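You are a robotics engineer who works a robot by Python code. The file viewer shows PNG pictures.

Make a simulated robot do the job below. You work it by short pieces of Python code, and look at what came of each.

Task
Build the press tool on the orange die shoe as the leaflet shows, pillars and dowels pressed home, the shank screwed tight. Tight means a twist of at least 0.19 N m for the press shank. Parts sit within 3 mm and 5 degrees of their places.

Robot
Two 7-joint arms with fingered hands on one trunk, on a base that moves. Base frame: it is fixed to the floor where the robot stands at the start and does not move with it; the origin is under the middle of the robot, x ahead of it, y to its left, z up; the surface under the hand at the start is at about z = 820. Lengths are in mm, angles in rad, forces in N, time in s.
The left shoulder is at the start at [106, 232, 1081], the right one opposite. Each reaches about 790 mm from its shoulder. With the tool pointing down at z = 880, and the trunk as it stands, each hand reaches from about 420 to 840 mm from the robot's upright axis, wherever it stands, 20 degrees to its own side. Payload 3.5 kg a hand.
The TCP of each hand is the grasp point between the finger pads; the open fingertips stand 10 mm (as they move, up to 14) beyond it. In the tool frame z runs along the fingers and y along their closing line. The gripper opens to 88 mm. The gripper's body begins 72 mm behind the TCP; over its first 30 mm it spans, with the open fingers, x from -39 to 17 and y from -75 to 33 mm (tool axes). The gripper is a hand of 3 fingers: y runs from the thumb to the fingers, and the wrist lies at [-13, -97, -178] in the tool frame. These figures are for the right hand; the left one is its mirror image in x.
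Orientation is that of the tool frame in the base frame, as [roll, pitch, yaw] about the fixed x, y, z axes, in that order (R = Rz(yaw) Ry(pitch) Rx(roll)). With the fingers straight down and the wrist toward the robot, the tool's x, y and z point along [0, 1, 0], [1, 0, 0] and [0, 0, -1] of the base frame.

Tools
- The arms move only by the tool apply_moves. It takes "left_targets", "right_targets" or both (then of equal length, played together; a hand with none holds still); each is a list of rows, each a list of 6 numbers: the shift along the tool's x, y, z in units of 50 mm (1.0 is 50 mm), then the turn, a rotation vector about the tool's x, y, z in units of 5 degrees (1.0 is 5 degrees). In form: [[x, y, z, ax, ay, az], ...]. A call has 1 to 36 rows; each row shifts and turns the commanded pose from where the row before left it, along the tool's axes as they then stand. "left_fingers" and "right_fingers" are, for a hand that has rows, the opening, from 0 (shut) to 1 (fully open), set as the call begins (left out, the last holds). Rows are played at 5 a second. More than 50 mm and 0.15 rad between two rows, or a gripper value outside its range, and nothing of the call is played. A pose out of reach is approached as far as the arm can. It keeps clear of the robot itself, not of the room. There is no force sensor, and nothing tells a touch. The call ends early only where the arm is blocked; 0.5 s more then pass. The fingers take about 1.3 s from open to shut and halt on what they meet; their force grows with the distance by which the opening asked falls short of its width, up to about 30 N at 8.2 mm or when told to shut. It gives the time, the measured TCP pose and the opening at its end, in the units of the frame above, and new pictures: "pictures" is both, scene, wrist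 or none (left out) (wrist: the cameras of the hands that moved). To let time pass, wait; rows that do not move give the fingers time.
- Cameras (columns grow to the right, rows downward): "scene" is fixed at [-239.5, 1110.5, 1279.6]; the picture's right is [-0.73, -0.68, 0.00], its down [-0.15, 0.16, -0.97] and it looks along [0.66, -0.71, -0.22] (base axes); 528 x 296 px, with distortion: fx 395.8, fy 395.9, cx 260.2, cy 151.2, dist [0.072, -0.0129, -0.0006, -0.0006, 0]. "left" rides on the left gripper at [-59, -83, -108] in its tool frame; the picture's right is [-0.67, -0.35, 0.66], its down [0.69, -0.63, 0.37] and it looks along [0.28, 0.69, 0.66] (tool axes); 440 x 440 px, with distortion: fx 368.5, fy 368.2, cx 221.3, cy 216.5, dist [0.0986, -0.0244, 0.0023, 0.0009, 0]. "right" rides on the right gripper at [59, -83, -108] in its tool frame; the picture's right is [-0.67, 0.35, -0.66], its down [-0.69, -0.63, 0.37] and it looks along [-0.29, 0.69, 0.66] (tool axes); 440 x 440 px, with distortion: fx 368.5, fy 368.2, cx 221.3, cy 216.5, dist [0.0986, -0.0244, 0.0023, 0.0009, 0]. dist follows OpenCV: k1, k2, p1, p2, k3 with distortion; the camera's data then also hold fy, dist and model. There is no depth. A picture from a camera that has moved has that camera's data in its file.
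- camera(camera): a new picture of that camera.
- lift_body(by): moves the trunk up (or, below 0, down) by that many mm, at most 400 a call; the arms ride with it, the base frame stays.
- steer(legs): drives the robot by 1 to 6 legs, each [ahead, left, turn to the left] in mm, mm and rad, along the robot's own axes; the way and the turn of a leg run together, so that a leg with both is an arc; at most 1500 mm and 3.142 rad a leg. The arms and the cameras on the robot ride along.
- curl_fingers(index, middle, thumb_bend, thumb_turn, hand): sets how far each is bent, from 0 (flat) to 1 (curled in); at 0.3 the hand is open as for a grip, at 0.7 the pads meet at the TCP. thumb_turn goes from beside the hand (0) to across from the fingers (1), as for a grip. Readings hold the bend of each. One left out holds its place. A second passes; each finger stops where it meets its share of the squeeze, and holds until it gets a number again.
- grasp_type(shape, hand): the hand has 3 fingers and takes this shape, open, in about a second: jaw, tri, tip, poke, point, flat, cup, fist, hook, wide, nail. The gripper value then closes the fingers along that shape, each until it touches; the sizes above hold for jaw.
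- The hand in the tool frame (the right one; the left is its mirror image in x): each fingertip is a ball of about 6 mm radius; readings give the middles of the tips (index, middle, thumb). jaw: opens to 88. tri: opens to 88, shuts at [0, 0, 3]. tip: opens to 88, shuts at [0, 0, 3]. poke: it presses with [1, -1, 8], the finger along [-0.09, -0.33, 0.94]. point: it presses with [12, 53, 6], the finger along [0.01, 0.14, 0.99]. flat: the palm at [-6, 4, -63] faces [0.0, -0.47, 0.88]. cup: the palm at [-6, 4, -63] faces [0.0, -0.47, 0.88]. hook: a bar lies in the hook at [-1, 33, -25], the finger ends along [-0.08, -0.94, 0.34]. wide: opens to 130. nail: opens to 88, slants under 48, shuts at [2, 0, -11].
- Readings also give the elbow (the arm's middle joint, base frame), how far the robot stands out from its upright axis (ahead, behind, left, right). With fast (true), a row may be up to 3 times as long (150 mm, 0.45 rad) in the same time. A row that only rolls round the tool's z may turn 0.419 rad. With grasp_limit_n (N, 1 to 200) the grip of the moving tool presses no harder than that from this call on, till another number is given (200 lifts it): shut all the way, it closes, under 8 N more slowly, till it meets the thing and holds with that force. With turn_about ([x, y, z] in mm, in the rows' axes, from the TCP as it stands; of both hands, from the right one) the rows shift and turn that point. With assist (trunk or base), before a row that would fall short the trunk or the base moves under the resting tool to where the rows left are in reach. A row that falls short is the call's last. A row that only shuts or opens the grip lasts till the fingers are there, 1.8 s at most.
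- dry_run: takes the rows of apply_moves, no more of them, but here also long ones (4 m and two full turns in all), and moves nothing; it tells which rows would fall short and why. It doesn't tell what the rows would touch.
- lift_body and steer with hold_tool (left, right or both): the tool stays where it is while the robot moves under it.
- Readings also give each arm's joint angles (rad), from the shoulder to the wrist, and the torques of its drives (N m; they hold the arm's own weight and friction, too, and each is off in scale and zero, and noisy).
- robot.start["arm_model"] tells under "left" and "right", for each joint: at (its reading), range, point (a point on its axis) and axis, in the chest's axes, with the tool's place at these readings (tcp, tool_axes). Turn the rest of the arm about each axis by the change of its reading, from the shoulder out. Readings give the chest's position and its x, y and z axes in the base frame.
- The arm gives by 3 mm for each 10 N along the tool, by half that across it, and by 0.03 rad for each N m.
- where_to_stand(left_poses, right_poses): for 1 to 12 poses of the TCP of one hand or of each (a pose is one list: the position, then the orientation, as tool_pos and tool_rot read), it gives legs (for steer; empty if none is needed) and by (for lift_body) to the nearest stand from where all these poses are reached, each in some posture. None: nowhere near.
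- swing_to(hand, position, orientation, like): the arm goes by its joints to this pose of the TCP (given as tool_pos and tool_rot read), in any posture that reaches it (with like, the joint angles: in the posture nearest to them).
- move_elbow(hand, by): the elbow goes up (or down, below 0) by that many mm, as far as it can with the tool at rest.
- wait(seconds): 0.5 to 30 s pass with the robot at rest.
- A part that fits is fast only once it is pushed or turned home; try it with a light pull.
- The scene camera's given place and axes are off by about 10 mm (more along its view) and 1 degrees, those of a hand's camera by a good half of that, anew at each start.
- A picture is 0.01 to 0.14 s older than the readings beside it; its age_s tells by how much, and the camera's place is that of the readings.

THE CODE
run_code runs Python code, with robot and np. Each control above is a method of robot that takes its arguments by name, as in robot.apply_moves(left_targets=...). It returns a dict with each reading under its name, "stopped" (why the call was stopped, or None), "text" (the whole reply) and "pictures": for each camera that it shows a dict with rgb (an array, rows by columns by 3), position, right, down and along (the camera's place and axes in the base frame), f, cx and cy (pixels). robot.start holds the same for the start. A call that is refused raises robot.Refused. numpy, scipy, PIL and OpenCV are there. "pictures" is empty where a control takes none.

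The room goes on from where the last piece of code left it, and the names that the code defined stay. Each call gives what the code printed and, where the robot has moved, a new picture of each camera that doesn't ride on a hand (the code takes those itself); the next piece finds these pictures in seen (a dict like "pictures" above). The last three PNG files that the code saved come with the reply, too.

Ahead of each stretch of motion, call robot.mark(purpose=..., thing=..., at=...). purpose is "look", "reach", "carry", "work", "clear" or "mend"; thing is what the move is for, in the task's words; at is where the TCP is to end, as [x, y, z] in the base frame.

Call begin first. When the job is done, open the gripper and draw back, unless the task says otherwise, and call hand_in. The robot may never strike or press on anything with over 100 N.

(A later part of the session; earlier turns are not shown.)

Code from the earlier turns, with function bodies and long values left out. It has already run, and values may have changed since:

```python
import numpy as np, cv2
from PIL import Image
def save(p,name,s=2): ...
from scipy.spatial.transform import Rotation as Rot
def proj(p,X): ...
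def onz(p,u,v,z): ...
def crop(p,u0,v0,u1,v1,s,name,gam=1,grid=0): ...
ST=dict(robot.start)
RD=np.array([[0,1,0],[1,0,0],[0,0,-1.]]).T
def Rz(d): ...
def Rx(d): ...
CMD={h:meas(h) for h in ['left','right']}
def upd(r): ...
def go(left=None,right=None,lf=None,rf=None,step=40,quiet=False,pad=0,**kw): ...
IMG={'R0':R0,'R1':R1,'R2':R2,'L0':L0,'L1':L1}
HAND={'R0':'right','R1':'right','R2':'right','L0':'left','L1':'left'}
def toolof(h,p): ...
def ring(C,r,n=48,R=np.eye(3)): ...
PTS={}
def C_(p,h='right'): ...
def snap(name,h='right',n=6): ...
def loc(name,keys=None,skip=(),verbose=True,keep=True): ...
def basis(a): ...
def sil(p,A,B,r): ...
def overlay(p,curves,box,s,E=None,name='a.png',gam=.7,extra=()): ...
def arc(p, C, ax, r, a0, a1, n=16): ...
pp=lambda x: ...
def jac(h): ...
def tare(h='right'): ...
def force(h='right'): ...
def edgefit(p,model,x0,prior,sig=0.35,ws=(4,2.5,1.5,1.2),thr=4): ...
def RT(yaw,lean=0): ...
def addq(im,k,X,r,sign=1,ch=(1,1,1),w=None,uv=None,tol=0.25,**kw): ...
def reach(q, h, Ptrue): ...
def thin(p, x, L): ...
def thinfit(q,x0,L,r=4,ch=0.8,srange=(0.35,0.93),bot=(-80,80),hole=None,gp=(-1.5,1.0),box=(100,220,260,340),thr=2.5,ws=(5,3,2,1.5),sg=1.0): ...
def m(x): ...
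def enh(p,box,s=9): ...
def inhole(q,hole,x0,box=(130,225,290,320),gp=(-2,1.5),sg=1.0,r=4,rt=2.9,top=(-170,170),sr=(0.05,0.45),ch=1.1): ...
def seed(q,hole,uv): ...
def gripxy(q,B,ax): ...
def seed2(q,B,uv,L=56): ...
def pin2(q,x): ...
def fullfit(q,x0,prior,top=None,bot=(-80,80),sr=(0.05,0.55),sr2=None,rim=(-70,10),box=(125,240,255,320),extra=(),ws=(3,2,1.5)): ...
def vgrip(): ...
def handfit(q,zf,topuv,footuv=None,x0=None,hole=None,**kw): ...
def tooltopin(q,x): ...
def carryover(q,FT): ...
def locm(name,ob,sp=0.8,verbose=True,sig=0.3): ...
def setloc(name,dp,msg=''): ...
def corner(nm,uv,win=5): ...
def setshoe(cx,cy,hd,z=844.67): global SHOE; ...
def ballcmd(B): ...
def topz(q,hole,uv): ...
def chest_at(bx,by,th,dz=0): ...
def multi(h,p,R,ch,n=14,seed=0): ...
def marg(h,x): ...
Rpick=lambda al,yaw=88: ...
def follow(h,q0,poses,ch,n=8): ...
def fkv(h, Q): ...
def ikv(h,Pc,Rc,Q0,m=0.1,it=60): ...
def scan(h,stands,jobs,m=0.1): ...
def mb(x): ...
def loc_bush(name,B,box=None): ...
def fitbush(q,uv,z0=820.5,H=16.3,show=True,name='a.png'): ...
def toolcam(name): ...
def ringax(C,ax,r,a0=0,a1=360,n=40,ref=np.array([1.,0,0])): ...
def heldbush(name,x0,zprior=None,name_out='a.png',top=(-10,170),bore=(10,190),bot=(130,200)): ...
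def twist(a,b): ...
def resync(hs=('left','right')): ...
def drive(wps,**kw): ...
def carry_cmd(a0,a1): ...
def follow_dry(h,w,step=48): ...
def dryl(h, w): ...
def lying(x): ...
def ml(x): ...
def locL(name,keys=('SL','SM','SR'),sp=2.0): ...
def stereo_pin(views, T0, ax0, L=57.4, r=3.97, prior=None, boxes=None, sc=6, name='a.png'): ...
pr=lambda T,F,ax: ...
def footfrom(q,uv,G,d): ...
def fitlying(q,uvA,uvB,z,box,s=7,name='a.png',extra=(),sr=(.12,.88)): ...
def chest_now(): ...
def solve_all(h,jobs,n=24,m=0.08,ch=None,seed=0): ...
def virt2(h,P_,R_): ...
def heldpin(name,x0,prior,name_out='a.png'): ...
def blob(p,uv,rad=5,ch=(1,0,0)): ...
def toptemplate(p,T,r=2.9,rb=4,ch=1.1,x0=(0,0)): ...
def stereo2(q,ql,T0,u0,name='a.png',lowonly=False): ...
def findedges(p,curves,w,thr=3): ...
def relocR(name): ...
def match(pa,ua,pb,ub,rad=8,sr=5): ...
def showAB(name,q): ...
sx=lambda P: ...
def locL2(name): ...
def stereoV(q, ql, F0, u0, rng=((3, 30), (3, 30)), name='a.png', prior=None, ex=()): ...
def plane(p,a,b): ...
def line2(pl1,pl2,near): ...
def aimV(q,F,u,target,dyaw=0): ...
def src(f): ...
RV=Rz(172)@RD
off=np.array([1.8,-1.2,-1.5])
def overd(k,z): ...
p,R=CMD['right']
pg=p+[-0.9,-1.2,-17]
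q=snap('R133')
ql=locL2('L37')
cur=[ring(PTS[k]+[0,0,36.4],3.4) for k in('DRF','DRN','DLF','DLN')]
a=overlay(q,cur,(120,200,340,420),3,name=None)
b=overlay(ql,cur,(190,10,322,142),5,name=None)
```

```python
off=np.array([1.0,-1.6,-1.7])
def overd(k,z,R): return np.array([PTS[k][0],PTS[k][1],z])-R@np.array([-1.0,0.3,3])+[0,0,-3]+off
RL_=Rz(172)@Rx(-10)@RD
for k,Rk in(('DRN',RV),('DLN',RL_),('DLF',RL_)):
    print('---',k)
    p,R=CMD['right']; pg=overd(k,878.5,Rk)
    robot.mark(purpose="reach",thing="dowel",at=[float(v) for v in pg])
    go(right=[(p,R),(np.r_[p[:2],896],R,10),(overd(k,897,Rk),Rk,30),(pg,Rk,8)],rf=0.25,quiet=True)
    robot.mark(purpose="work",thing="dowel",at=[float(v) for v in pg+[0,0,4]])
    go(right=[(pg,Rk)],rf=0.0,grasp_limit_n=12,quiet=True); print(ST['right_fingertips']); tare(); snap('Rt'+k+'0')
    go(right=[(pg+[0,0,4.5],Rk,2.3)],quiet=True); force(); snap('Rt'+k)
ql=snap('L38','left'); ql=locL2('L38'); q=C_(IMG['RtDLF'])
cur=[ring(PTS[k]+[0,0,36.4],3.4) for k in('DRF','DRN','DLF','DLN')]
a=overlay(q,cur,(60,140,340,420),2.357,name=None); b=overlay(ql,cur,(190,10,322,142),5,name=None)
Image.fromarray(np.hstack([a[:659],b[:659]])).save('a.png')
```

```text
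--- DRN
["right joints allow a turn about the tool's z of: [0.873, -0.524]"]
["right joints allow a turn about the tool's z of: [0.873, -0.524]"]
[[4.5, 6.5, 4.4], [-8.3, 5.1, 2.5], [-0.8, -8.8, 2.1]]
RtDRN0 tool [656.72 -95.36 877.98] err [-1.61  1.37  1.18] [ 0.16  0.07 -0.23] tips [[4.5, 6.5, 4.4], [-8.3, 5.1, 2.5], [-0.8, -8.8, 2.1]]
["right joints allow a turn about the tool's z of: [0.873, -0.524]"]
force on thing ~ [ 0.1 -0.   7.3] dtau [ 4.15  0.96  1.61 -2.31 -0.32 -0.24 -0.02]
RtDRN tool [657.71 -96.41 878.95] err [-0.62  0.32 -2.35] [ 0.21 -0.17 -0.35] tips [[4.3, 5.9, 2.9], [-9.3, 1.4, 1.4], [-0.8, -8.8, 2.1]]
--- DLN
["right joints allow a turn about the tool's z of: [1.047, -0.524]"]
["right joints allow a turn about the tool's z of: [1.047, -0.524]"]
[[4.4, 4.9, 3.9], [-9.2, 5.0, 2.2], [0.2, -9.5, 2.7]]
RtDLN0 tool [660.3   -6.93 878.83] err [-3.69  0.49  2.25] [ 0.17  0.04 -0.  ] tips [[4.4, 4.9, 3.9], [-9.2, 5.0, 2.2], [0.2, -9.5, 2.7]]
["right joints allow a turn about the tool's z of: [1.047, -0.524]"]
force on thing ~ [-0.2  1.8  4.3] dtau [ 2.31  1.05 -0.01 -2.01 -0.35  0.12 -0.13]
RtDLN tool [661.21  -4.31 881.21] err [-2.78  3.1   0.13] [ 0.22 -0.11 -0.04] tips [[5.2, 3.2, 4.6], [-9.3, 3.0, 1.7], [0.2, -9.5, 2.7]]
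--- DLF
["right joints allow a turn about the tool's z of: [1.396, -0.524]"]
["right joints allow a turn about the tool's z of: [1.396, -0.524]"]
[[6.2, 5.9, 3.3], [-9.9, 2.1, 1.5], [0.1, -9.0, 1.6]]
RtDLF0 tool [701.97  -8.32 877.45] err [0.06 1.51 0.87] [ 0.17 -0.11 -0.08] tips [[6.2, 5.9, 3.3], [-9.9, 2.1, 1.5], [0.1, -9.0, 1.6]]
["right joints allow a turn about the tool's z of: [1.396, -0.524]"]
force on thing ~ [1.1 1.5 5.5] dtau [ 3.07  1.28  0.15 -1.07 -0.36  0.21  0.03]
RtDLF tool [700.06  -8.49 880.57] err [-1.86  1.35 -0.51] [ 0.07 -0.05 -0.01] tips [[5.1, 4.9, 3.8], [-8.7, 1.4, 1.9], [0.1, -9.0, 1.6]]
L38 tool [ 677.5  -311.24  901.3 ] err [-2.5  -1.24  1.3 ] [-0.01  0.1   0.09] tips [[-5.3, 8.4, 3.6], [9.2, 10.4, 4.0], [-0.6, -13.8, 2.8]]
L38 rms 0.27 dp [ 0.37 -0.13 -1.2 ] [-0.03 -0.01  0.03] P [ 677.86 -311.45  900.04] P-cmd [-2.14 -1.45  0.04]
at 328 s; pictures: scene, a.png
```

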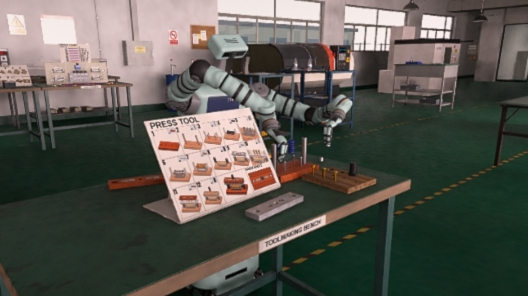

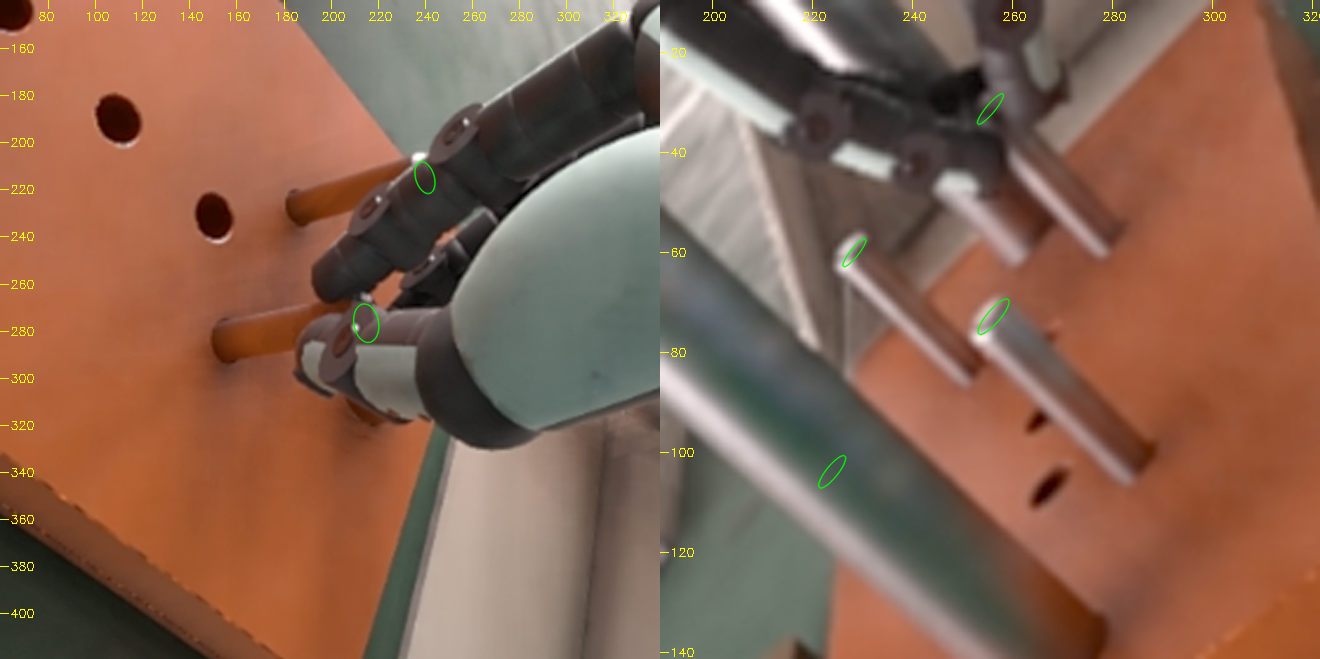

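```python
Bs=np.array([PTS[k] for k in('B1','B2','B3','B4')]); Cb=Bs.mean(0); v=(Bs[0]+Bs[2]-Bs[1]-Bs[3])/2; print(Cb,np.degrees(np.arctan2(v[1],v[0])),np.linalg.norm(v)); w=(Bs[2]+Bs[3]-Bs[0]-Bs[1])/2; print(np.degrees(np.arctan2(w[1],w[0])),np.linalg.norm(w))
Rb=Rz(219.7)@RD
p,R=CMD['right']
wp=[(p+[0,0,20],R,15),((760,-8,915),Rz(185)@Rx(-4)@RD),((924.7,-3,885),Rb),((924.7,-3,836),Rb)]
print(follow_dry('right',wp))
print(solve_all('right',[(np.array([924.7,-3,836.]),Rb),(np.array([924.7,-3,920.]),Rb),(np.array([679,-50,920.]),Rz(176.35)@RD)]))
```

```text
[924.73  -3.13 835.61] 39.15655158878875 38.30891211420434
129.57867916653126 90.36035289558674
(11, 'every row is in reach\nright fingertips at the last pose, as now bent (base frame): [[922.0, -10.0, 834.0], [916.0, 4.0, 835.0], [930.0, 3.0, 835.0]]')
[[array([ 0.63,  0.74, -0.28,  2.33,  1.55, -1.9 ,  0.78]), array([ 2.22,  1.25, -2.3 ,  2.35, -2.61,  0.47, -1.98]), array([ 2.21,  1.26, -2.28,  2.35,  0.79, -0.48,  1.37]), array([ 0.7 ,  0.92, -0.42,  2.33, -2.64,  1.67,  2.92])], [array([ 0.83,  0.48, -0.04,  2.35,  2.12, -2.68,  1.29]), array([ 1.1 ,  1.25, -0.6 ,  2.36,  1.74, -1.46,  0.91]), array([ 2.55,  1.34, -2.37,  2.37, -1.94,  0.46, -2.5 ]), array([ 0.91,  0.95, -0.3 ,  2.35, -2.53,  1.9 ,  2.91])], [array([ 1.86,  0.74, -1.44,  1.38,  1.55, -1.33,  1.46]), array([ 2.12,  0.72, -1.87,  1.37, -1.98,  1.02, -2.24]), array([ 1.29, -0.01,  0.04,  1.35,  2.36,  2.1 ,  2.66])]]
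at 328 s; pictures: scene
```

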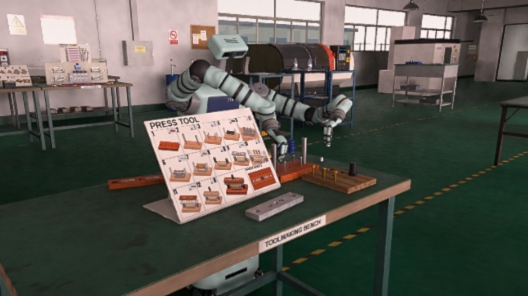

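```python
p,R=CMD['right']
robot.mark(purpose="reach",thing="die block",at=[925,-3,836])
go(right=[(p,R),(p+[0,0,20],R,10)],rf=0.25,quiet=True,grasp_limit_n=200)
go(right=[((760,-8,915),Rz(185)@Rx(-4)@RD),((900,-4,905),Rz(214)@RD),((925.5,-4,868),Rb,25)],rf=0.85)
q=snap('R134'); 
def blockm(C,hd,L=110,W=56,H=15.1):
    R=Rz(hd); c=np.array([[W/2,L/2,0],[-W/2,L/2,0],[-W/2,-L/2,0],[W/2,-L/2,0],[W/2,L/2,0]])
    return [np.array(C)+np.linspace(c[i],c[i+1],10)@R.T for i in range(4)]+[ring(np.array(C)+R@[a,b,0],4.2) for a in(-19,19) for b in(-45,45)]+[ring(np.array(C)+R@[0,b,0],8.2) for b in(-28,0,28)]
overlay(q,blockm(Cb,39.4),(0,0,440,440),2.4,name='a.png',gam=.55); print(ST['right_fingertips'])
```

```text
["right joints allow a turn about the tool's z of: [1.396, -0.524]"]
right t 333.1 pos [924.2  -3.3 869. ] err [-1.3  0.7  1. ] deg [ 0.35  0.02 -0.46] w 77.4 q [ 2.25  1.34 -2.19  2.39 -2.32  0.56 -2.28]
["right joints allow a turn about the tool's z of: [6.283, -0.175]"]
R134 tool [924.54  -5.   869.86] err [-0.96 -1.    1.86] [ 0.41  0.06 -0.29] tips [[4.3, 44.0, 3.5], [-9.5, 43.0, 2.9], [-0.3, -45.1, 2.9]]
[[4.3, 44.0, 3.5], [-9.5, 43.0, 2.9], [-0.3, -45.1, 2.9]]
at 333 s; pictures: scene, a.png
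```

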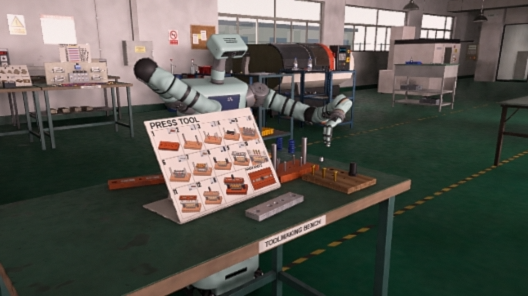

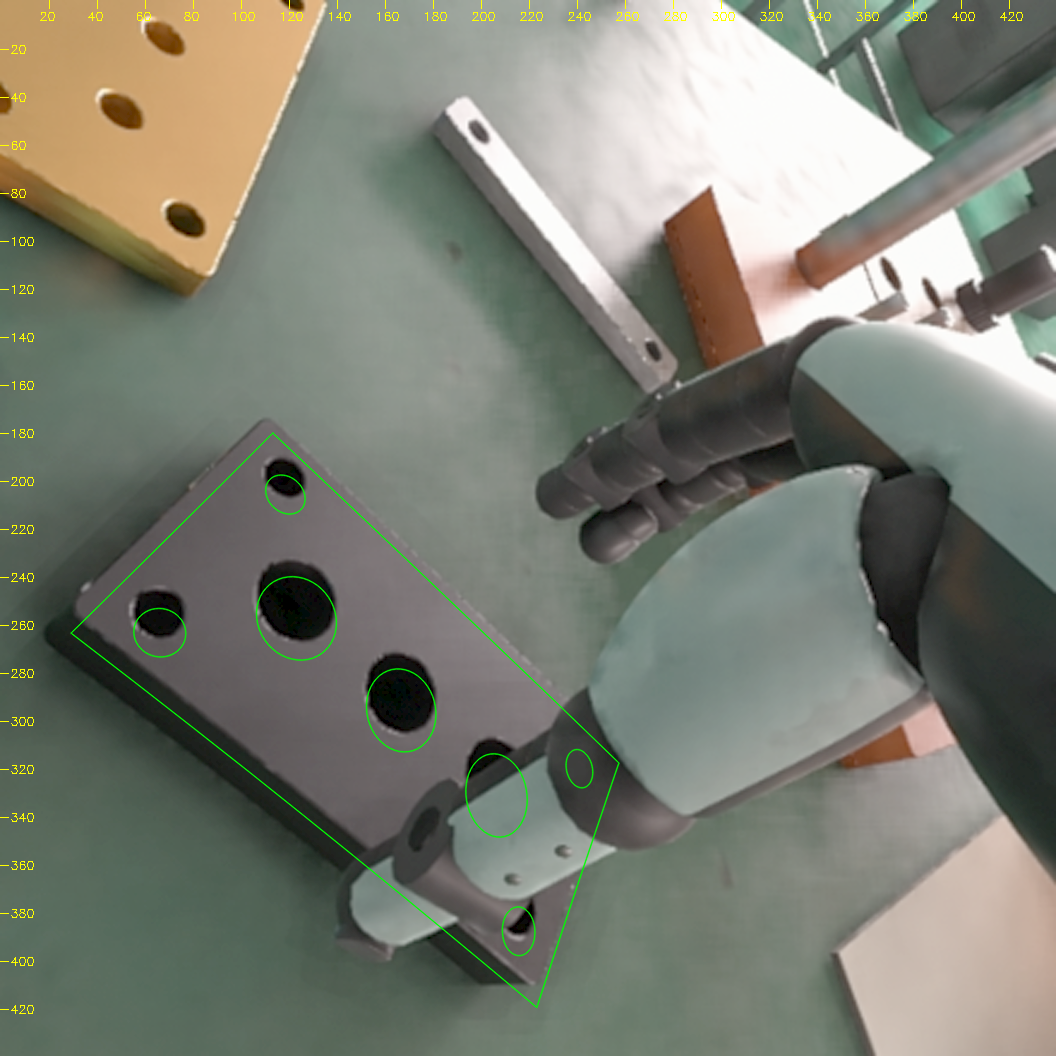

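```python
def arcp(C,r,R,a0=0,a1=360,n=24):
    an=np.radians(np.linspace(a0,a1,n)); return np.array(C)+np.stack([r*np.cos(an),r*np.sin(an),0*an],1)@R.T
def poseR(x): return Rot.from_rotvec([x[4],x[5],0]).as_matrix()@Rz(x[3])
def fitplate(p,x0,holes,lines=(),pr=(5,5,0.5,3,.003,.003),radii=None,name='a.png',box=None,s=4,gam=.55,ws=(6,3,2,1.3),thr=3,rs=0.3):
    # x: cx,cy,cz,yaw(deg),tiltx,tilty, radii...; holes: (a,b,ridx[,a0,a1]); lines: (P0,P1) in the part frame
    x0=np.r_[x0,radii]
    def m(x):
        R=poseR(x); C=x[:3]
        return [arcp(C+R@[h[0],h[1],0],x[6+h[2]],R,*(h[3:5] if len(h)>3 else (0,345))) for h in holes]+[C+np.linspace(np.array(a,float),np.array(b,float),10)@R.T for a,b in lines]
    x,sd,E,e=edgefit(p,m,x0,lambda x:np.r_[(x[:6]-x0[:6])/np.array(pr),(x[6:]-x0[6:])/rs],ws=ws,thr=thr)
    print('plate',x[:3],'yaw %.2f'%x[3],'tilt',np.degrees(x[4:6]),'r',x[6:],'sd',sd[:4].round(2),np.degrees(sd[4:6]).round(2),'e %.2f'%e)
    if name:
        U=proj(p,np.vstack(m(x))); 
        if box is None: box=(max(0,int(U[:,0].min())-15),max(0,int(U[:,1].min())-15),min(440,int(U[:,0].max())+15),min(440,int(U[:,1].max())+15))
        overlay(p,m(x),box,s,E,name=name,gam=gam)
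    return x
c0=onz(q,167,288,835.6); print(c0)
xB=fitplate(q,np.r_[c0,219.4,0,0],[(19,45,0),(-19,45,0),(0,28,1),(0,0,1)],radii=[4.3,8.1],pr=(5,5,3,3,.003,.003),box=(10,160,260,420))
P_,R_t=toolof('right',IMG['R134']); print(R_t.T@(xB[:3]-P_), P_, np.degrees(np.arctan2(R_t[1,1],R_t[0,1])))
```

```text
[923.74  -6.43 835.6 ]
plate [924.45  -6.34 836.72] yaw 219.47 tilt [-0.01  0.22] r [4.28 8.14] sd [0.13 0.06 0.2  0.08] [0.12 0.15] e 0.21
[ 1.19  1.04 33.13] [924.54  -5.   869.86] -140.58807972183786
at 333 s; pictures: a.png
```

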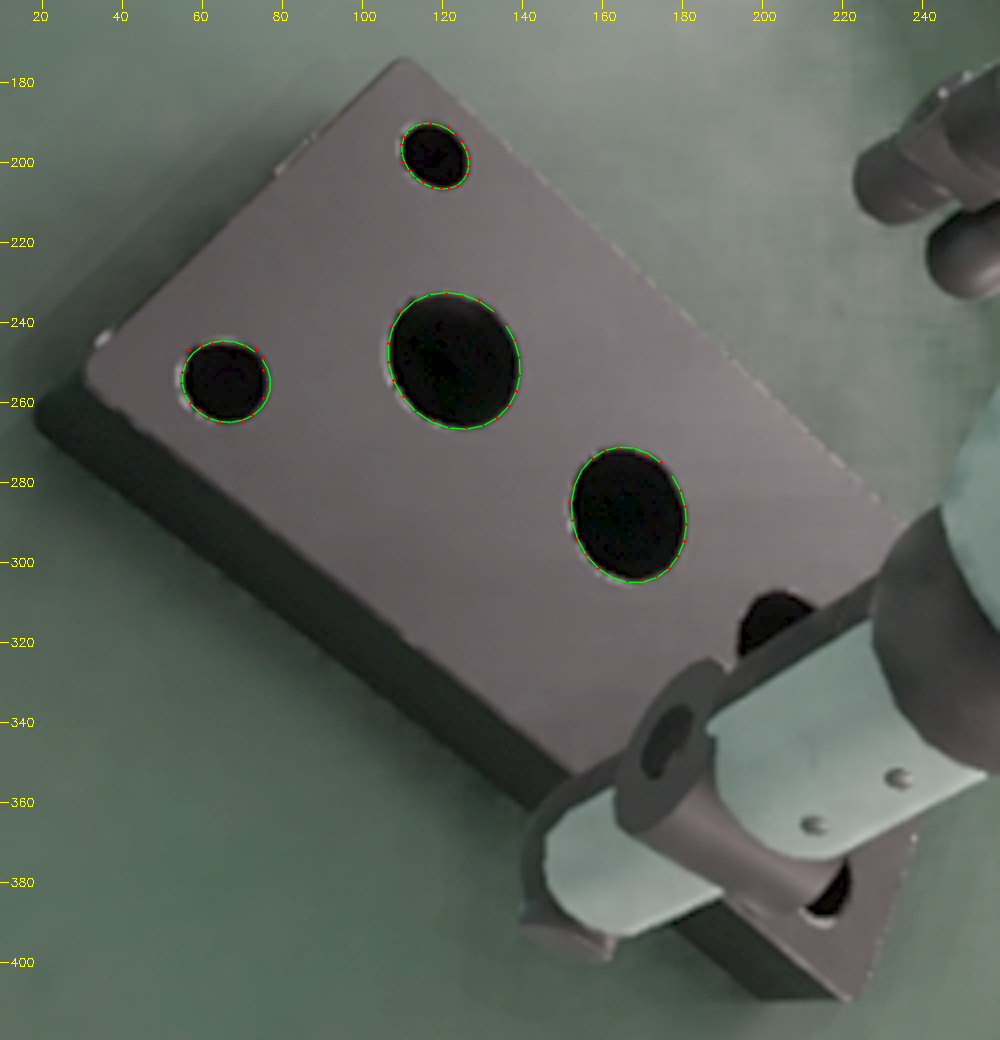

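```python
p,R=CMD['right']
pg=p+R_t@np.array([2.4,1.0,0])+[0,0,-36.5]
go(right=[(pg,R,14)],rf=0.8); tare()
q=snap('R135')
robot.mark(purpose="carry",thing="die block",at=[679,-50,858])
go(right=[(pg,R)],rf=0.0,grasp_limit_n=30); print(ST['right_fingertips']); force()
q=snap('R136')
go(right=[(pg+[0,0,16],R,6)]); force(); print(ST['right_fingertips'])
q=snap('R137'); save(q,'a.png',2.2)
```

```text
right t 334.4 pos [925.   -5.5 834.4] err [-1.25  0.99  2.92] deg [ 0.26 -0.05 -0.41] w 69.0 q [ 2.07  1.3  -2.12  2.37 -2.53  0.59 -2.16]
["right joints allow a turn about the tool's z of: [6.283, -0.349]"]
R135 tool [925.03  -5.96 832.66] err [-1.22  0.52  1.18] [ 0.36  0.   -0.48] tips [[4.9, 33.6, 5.4], [-9.7, 34.8, 2.7], [0.2, -32.2, 4.2]]
right t 336.0 pos [923.6  -5.8 832.3] err [-2.65  0.69  0.82] deg [ 0.35  0.02 -0.35] w 50.1 q [ 2.07  1.29 -2.11  2.37 -2.53  0.59 -2.16]
["right joints allow a turn about the tool's z of: [6.283, -0.349]"]
[[4.5, 27.9, 3.8], [-9.2, 28.6, 2.7], [-0.2, -33.3, 3.1]]
force on thing ~ [2.7 2.9 2.6] dtau [-1.03  1.34 -0.26  0.46  0.08  0.19  0.05]
R136 tool [923.9   -6.24 832.21] err [-2.35  0.25  0.73] [ 0.46 -0.02 -0.27] tips [[4.5, 27.9, 3.8], [-9.2, 28.6, 2.7], [-0.2, -33.3, 3.1]]
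right t 337.8 pos [923.   -6.8 849.9] err [-3.25 -0.31  2.42] deg [ 0.26 -0.05 -0.41] w 49.4 q [ 2.11  1.33 -2.09  2.38 -2.43  0.61 -2.25]
["right joints allow a turn about the tool's z of: [6.283, -0.175]"]
force on thing ~ [2.1 1.8 8.1] dtau [ 2.4   1.42  1.26  0.1  -0.05 -0.33  0.04]
[[4.5, 27.9, 3.8], [-9.2, 28.6, 2.7], [-0.2, -33.3, 3.1]]
R137 tool [924.33  -7.22 848.05] err [-1.92 -0.73  0.57] [ 0.45  0.   -0.47] tips [[4.5, 27.9, 3.8], [-9.2, 28.6, 2.7], [-0.2, -33.3, 3.1]]
at 338 s; pictures: scene, a.png
```

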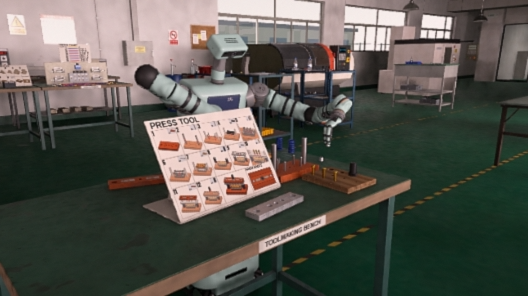

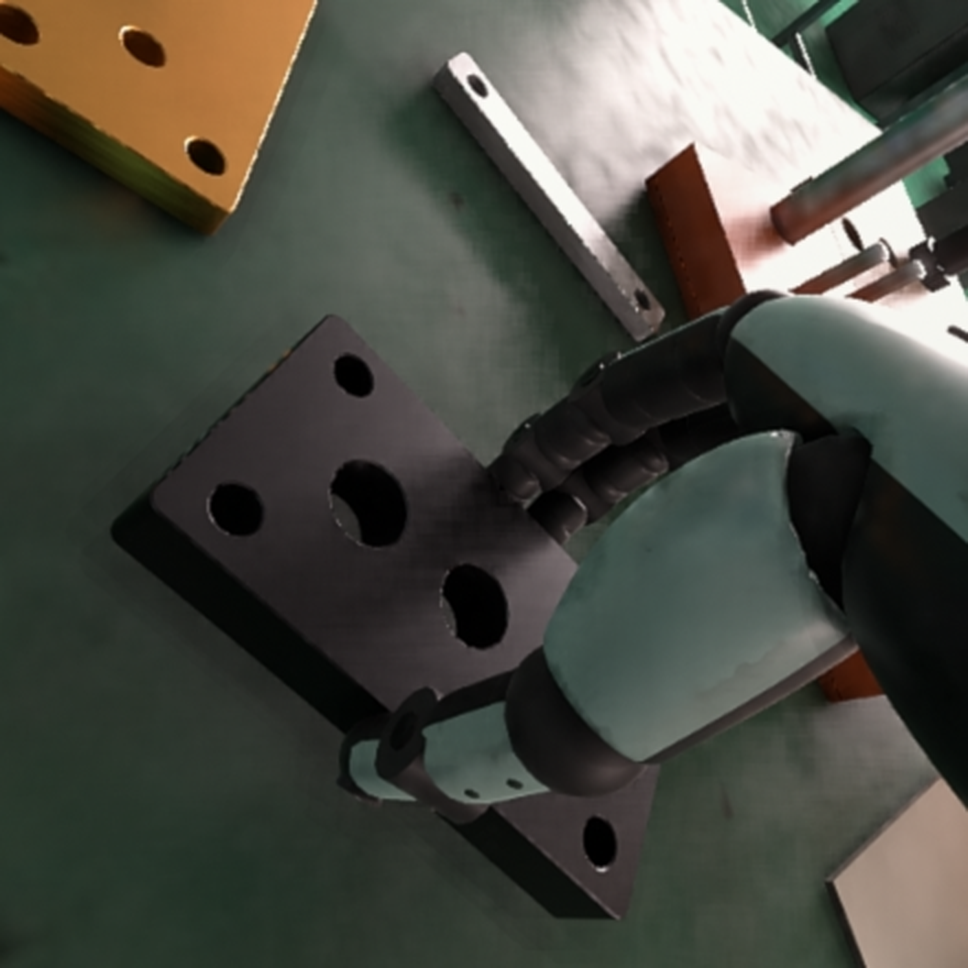

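```python
P_,R_t=toolof('right',IMG['R137'])
HB=[(19,45,0),(-19,45,0),(0,28,1),(0,0,1),(-19,-45,0)]
c0=onz(q,215.5,275,P_[2]+4.3)
xB=fitplate(q,np.r_[c0,219.4,0,0],HB,radii=[4.28,8.14],pr=(5,5,3,3,.05,.05),box=(40,130,320,430),s=3.5,rs=.1)
def inhand(name,x):
    P_,R_t=toolof(HAND[name],IMG[name]); c=R_t.T@(x[:3]-P_); Rr=R_t.T@poseR(x); print('in tool',c,'rel',np.degrees(Rot.from_matrix(Rr@RD).as_rotvec())); return c,Rr
cB,RB=inhand('R137',xB)
```

```text
plate [924.95  -5.87 850.68] yaw 218.94 tilt [-0.5   0.26] r [4.33 8.15] sd [0.09 0.03 0.1  0.08] [0.09 0.19] e 0.23
in tool [-0.67 -1.34 -2.62] rel [-0.8   0.57  0.29]
at 338 s; pictures: a.png
```

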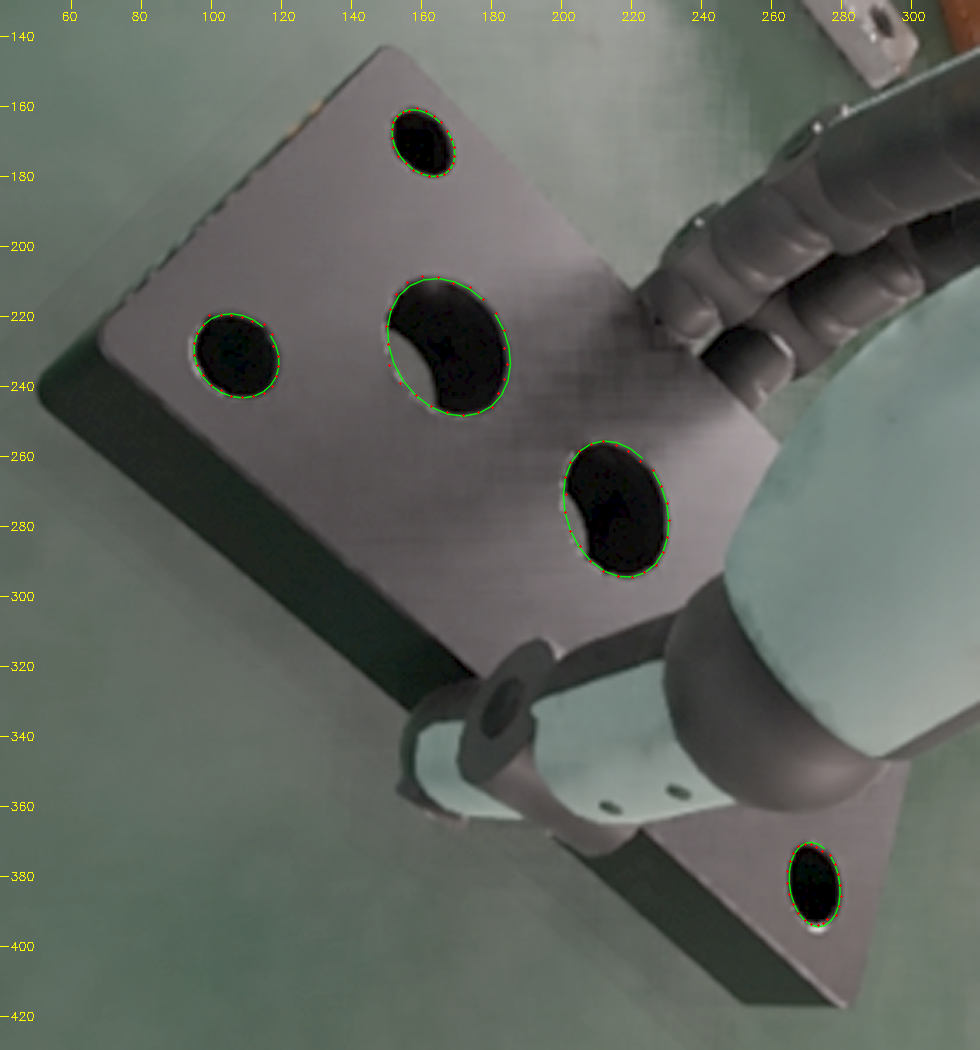

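```python
def aimpart(c,Rr,C,Rp,offp=np.zeros(3),offR=np.eye(3)):
    # command for the tool so that the part (c,Rr in the tool) comes to pose (C,Rp); offp/offR: true minus command
    Rt=Rp@Rr.T; return np.array(C)-Rt@c-offp, offR.T@Rt
HD=176.35; SC=PTS['SM'].copy()
pc,Rc=aimpart(cB,RB,SC+[0,0,36.4+16+10],Rz(HD),np.array([-1.7,1.3,0.3]),Rot.from_rotvec(np.radians([0.15,0.05,-0.3])).as_matrix())
p,R=CMD['right']
wp=[((915,-10,885),None,30),((800,-52,915),Rc),(pc+[25,-1.6,3],Rc,35),(pc,Rc,15)]
print(follow_dry('right',wp))
go(right=wp)
q=snap('R138'); ql=snap('L39','left'); tare()
a=crop(q,0,0,440,440,2,None,gam=.6); b=crop(ql,140,0,360,220,4,None,gam=.6)
Image.fromarray(np.hstack([a,b])).save('a.png')
```

```text
(13, 'every row is in reach\nright fingertips at the last pose, as now bent (base frame): [[649.0, -54.0, 902.0], [649.0, -40.0, 902.0], [711.0, -53.0, 903.0]]')
right t 341.4 pos [677.8 -50.5 906.1] err [-1.56  1.76  1.98] deg [ 0.17  0.3  -0.34] w 43.6 q [ 2.12  0.7  -1.91  1.38 -1.98  0.99 -2.21]
["right joints allow a turn about the tool's z of: [1.222, -0.524]"]
R138 tool [678.23 -50.95 905.15] err [-1.13  1.31  1.03] [ 0.27  0.11 -0.13] tips [[5.1, 27.9, 3.1], [-9.2, 28.6, 2.7], [0.3, -34.2, 2.7]]
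L39 tool [ 677.16 -310.85  900.92] err [-2.84 -0.85  0.92] [-0.03  0.07  0.09] tips [[-5.3, 8.4, 3.6], [9.2, 10.4, 4.0], [-0.6, -13.8, 2.8]]
at 341 s; pictures: scene, a.png
```

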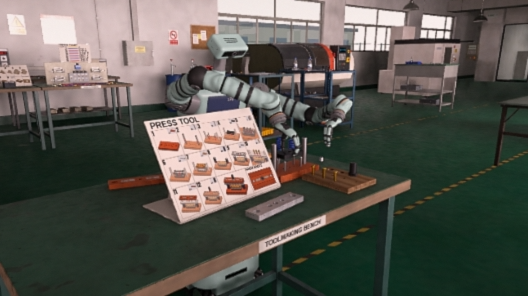

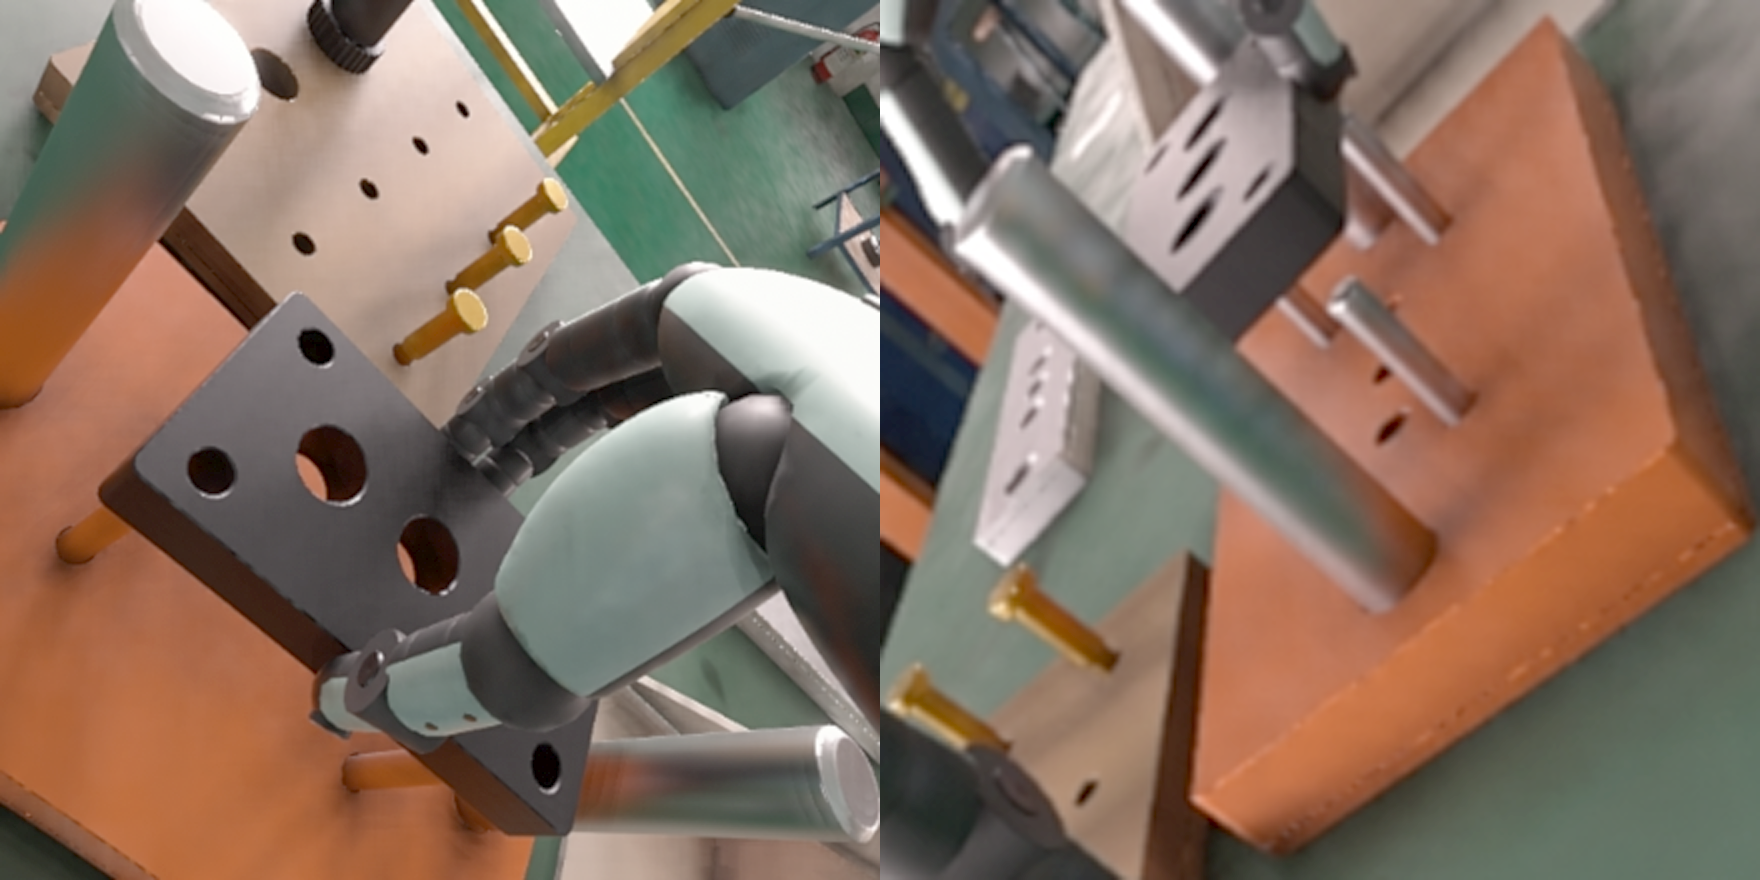

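```python
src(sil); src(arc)
SH={'PR':(0,85,10),'PL':(0,-85,10),'DRF':(-19,45,4),'DLF':(-19,-45,4),'DRN':(19,45,4),'DLN':(19,-45,4)}  # shoe frame, yaw 176.35
def fitshoe(p,items,x0=None,extra=(104.6,9.0),name='a.png',box=(0,0,440,440),s=2.4,gam=.6,ws=(5,3,2,1.3),pr=(3,3,1.0,1.5,.003,.003),holes=(),esig=(.5,.5)):
    x0=np.r_[SC,HD,0,0] if x0 is None else np.array(x0[:6]); x0=np.r_[x0,extra]
    def m(x):
        R=poseR(x); up=R[:,2]; out=[]
        for it in items:
            k,kind=it[:2]; a,b,r=SH[k]; B=x[:3]+R@[a,b,0]
            if kind=='sil':
                ss=sil(p,B,B+up*50,r); 
                for i,o in enumerate(ss):
                    if len(it)>4 and i!=it[4]: continue
                    out.append(B+o+np.linspace(it[2],it[3],12)[:,None]*up)
            elif kind=='base': out.append(arc(p,B+up*(it[2] if len(it)>2 else 0),up,r+0.15,-60,60,10))
            elif kind=='top': out.append(arcp(B+up*x[6],x[7],R,0,345))
            elif kind=='dtop': out.append(arc(p,B+up*35.9,up,4,110,250,10))
        for h in holes: out.append(arcp(x[:3]+R@[h[0],h[1],h[2]],h[3],R,*(h[4:6] if len(h)>4 else (0,345))))
        return out
    x,sd,E,e=edgefit(p,m,x0,lambda x:np.r_[(x[:6]-x0[:6])/np.array(pr),(x[6:]-x0[6:])/np.array(esig)],ws=ws,thr=3)
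    print('shoe',x[:3],'yaw %.2f'%x[3],'tilt',np.degrees(x[4:6]),x[6:],'sd',sd[:4].round(2),np.degrees(sd[4:6]).round(2),'e %.2f'%e)
    if name: overlay(p,m(x),box,s,E,name=name,gam=gam)
    return x
IT=[('PR','sil',35,92),('PL','sil',50,95),('PR','top'),('DRF','sil',2,13),('DRF','base'),('DLF','sil',2,20),('DLF','base')]
xS=fitshoe(q,IT)
P_,R_t=toolof('right',IMG['R138'])
xB=fitplate(q,np.r_[P_+R_t@cB,HD,0,0],HB,radii=[4.3,8.15],pr=(5,5,3,3,.05,.05),name='b.png',s=3,rs=.1); cB,RB=inhand('R138',xB)
def rel(xB,xS,th):
    Rs=poseR(xS); Rp=poseR(xB); d=Rs.T@(xB[:3]-Rp[:,2]*th-xS[:3]); print('part bottom centre in shoe frame',d,'rot',np.degrees(Rot.from_matrix(Rs.T@Rp).as_rotvec())); return d
rel(xB,xS,16)
```

```text
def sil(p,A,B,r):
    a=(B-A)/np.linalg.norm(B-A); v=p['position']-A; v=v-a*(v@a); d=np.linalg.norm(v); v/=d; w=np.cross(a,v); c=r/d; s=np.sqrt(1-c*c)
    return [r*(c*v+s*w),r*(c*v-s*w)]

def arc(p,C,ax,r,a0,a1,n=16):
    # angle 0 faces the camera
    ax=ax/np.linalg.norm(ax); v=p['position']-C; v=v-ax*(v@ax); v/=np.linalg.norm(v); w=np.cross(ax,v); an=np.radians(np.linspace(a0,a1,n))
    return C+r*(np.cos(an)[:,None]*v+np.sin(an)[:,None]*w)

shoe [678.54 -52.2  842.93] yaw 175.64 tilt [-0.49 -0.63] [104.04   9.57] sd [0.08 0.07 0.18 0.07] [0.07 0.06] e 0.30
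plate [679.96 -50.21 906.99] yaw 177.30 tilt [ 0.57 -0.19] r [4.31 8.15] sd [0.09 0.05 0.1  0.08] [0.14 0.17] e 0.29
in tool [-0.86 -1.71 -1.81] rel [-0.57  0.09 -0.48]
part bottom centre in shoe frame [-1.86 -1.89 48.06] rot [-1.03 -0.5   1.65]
at 341 s; pictures: a.png, b.png
```

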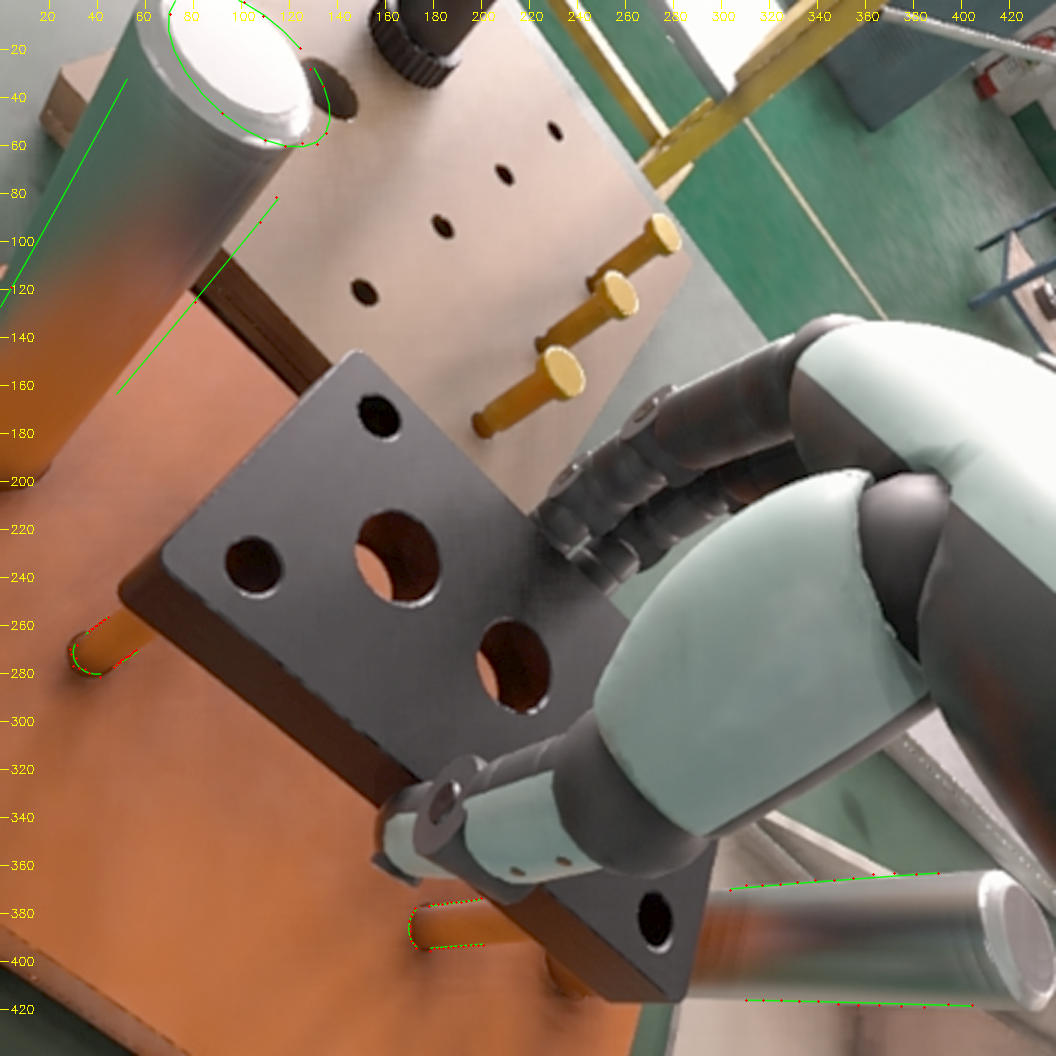

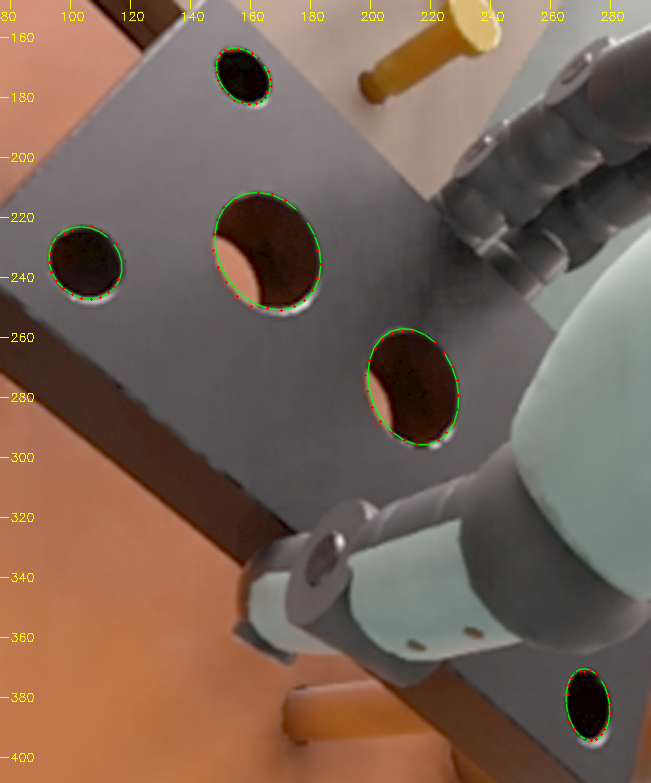

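```python
def fitshoe(p,items,x0=None,extra=(104.6,8.5,85.),name='a.png',box=(0,0,440,440),s=2.4,gam=.6,ws=(5,3,2,1.3),pr=(3,3,1.0,1.5,.003,.003),holes=(),esig=(.5,.5,.1)):
    x0=np.r_[SC,HD,0,0] if x0 is None else np.array(x0[:6]); x0=np.r_[x0,extra]
    def m(x):
        R=poseR(x); up=R[:,2]; out=[]
        for it in items:
            k,kind=it[:2]; a,b,r=SH[k]
            if k[0]=='P': b=np.sign(b)*x[8]
            B=x[:3]+R@[a,b,0]
            if kind=='sil':
                ss=sil(p,B,B+up*50,r); 
                for i,o in enumerate(ss):
                    if len(it)>4 and i!=it[4]: continue
                    out.append(B+o+np.linspace(it[2],it[3],12)[:,None]*up)
            elif kind=='base': out.append(arc(p,B+up*(it[2] if len(it)>2 else 0),up,r+0.15,-60,60,10))
            elif kind=='top': out.append(arcp(B+up*x[6],x[7],R,0,345))
            elif kind=='dtop': out.append(arc(p,B+up*35.9,up,4,110,250,10))
        for h in holes: out.append(arcp(x[:3]+R@[h[0],h[1],h[2]],h[3],R,*(h[4:6] if len(h)>4 else (0,345))))
        return out
    if not ws: x=x0; E=None
    else:
        x,sd,E,e=edgefit(p,m,x0,lambda x:np.r_[(x[:6]-x0[:6])/np.array(pr),(x[6:]-x0[6:])/np.array(esig)],ws=ws,thr=3)
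        print('shoe',x[:3],'yaw %.2f'%x[3],'tilt',np.degrees(x[4:6]),x[6:],'sd',sd[:4].round(2),np.degrees(sd[4:6]).round(2),'e %.2f'%e)
    if name: overlay(p,m(x),box,s,E,name=name,gam=gam)
    return x
IT=[('PR','sil',35,92),('PL','sil',50,95),('PR','top'),('PL','top'),('DRF','sil',2,13),('DRF','base'),('DLF','sil',2,20),('DLF','base')]
fitshoe(q,IT,ws=(),name='b.png')
xS=fitshoe(q,IT,ws=(9,6,4,2.5,1.5),esig=(1,.5,2))
rel(xB,xS,16)
```

```text
shoe [679.17 -52.72 843.28] yaw 176.17 tilt [-0.04 -0.19] [106.41   7.72  85.28] sd [0.06 0.05 0.18 0.04] [0.04 0.05] e 0.24
part bottom centre in shoe frame [-0.82 -2.7  47.71] rot [-0.61 -0.03  1.13]
at 341 s; pictures: b.png, a.png
```

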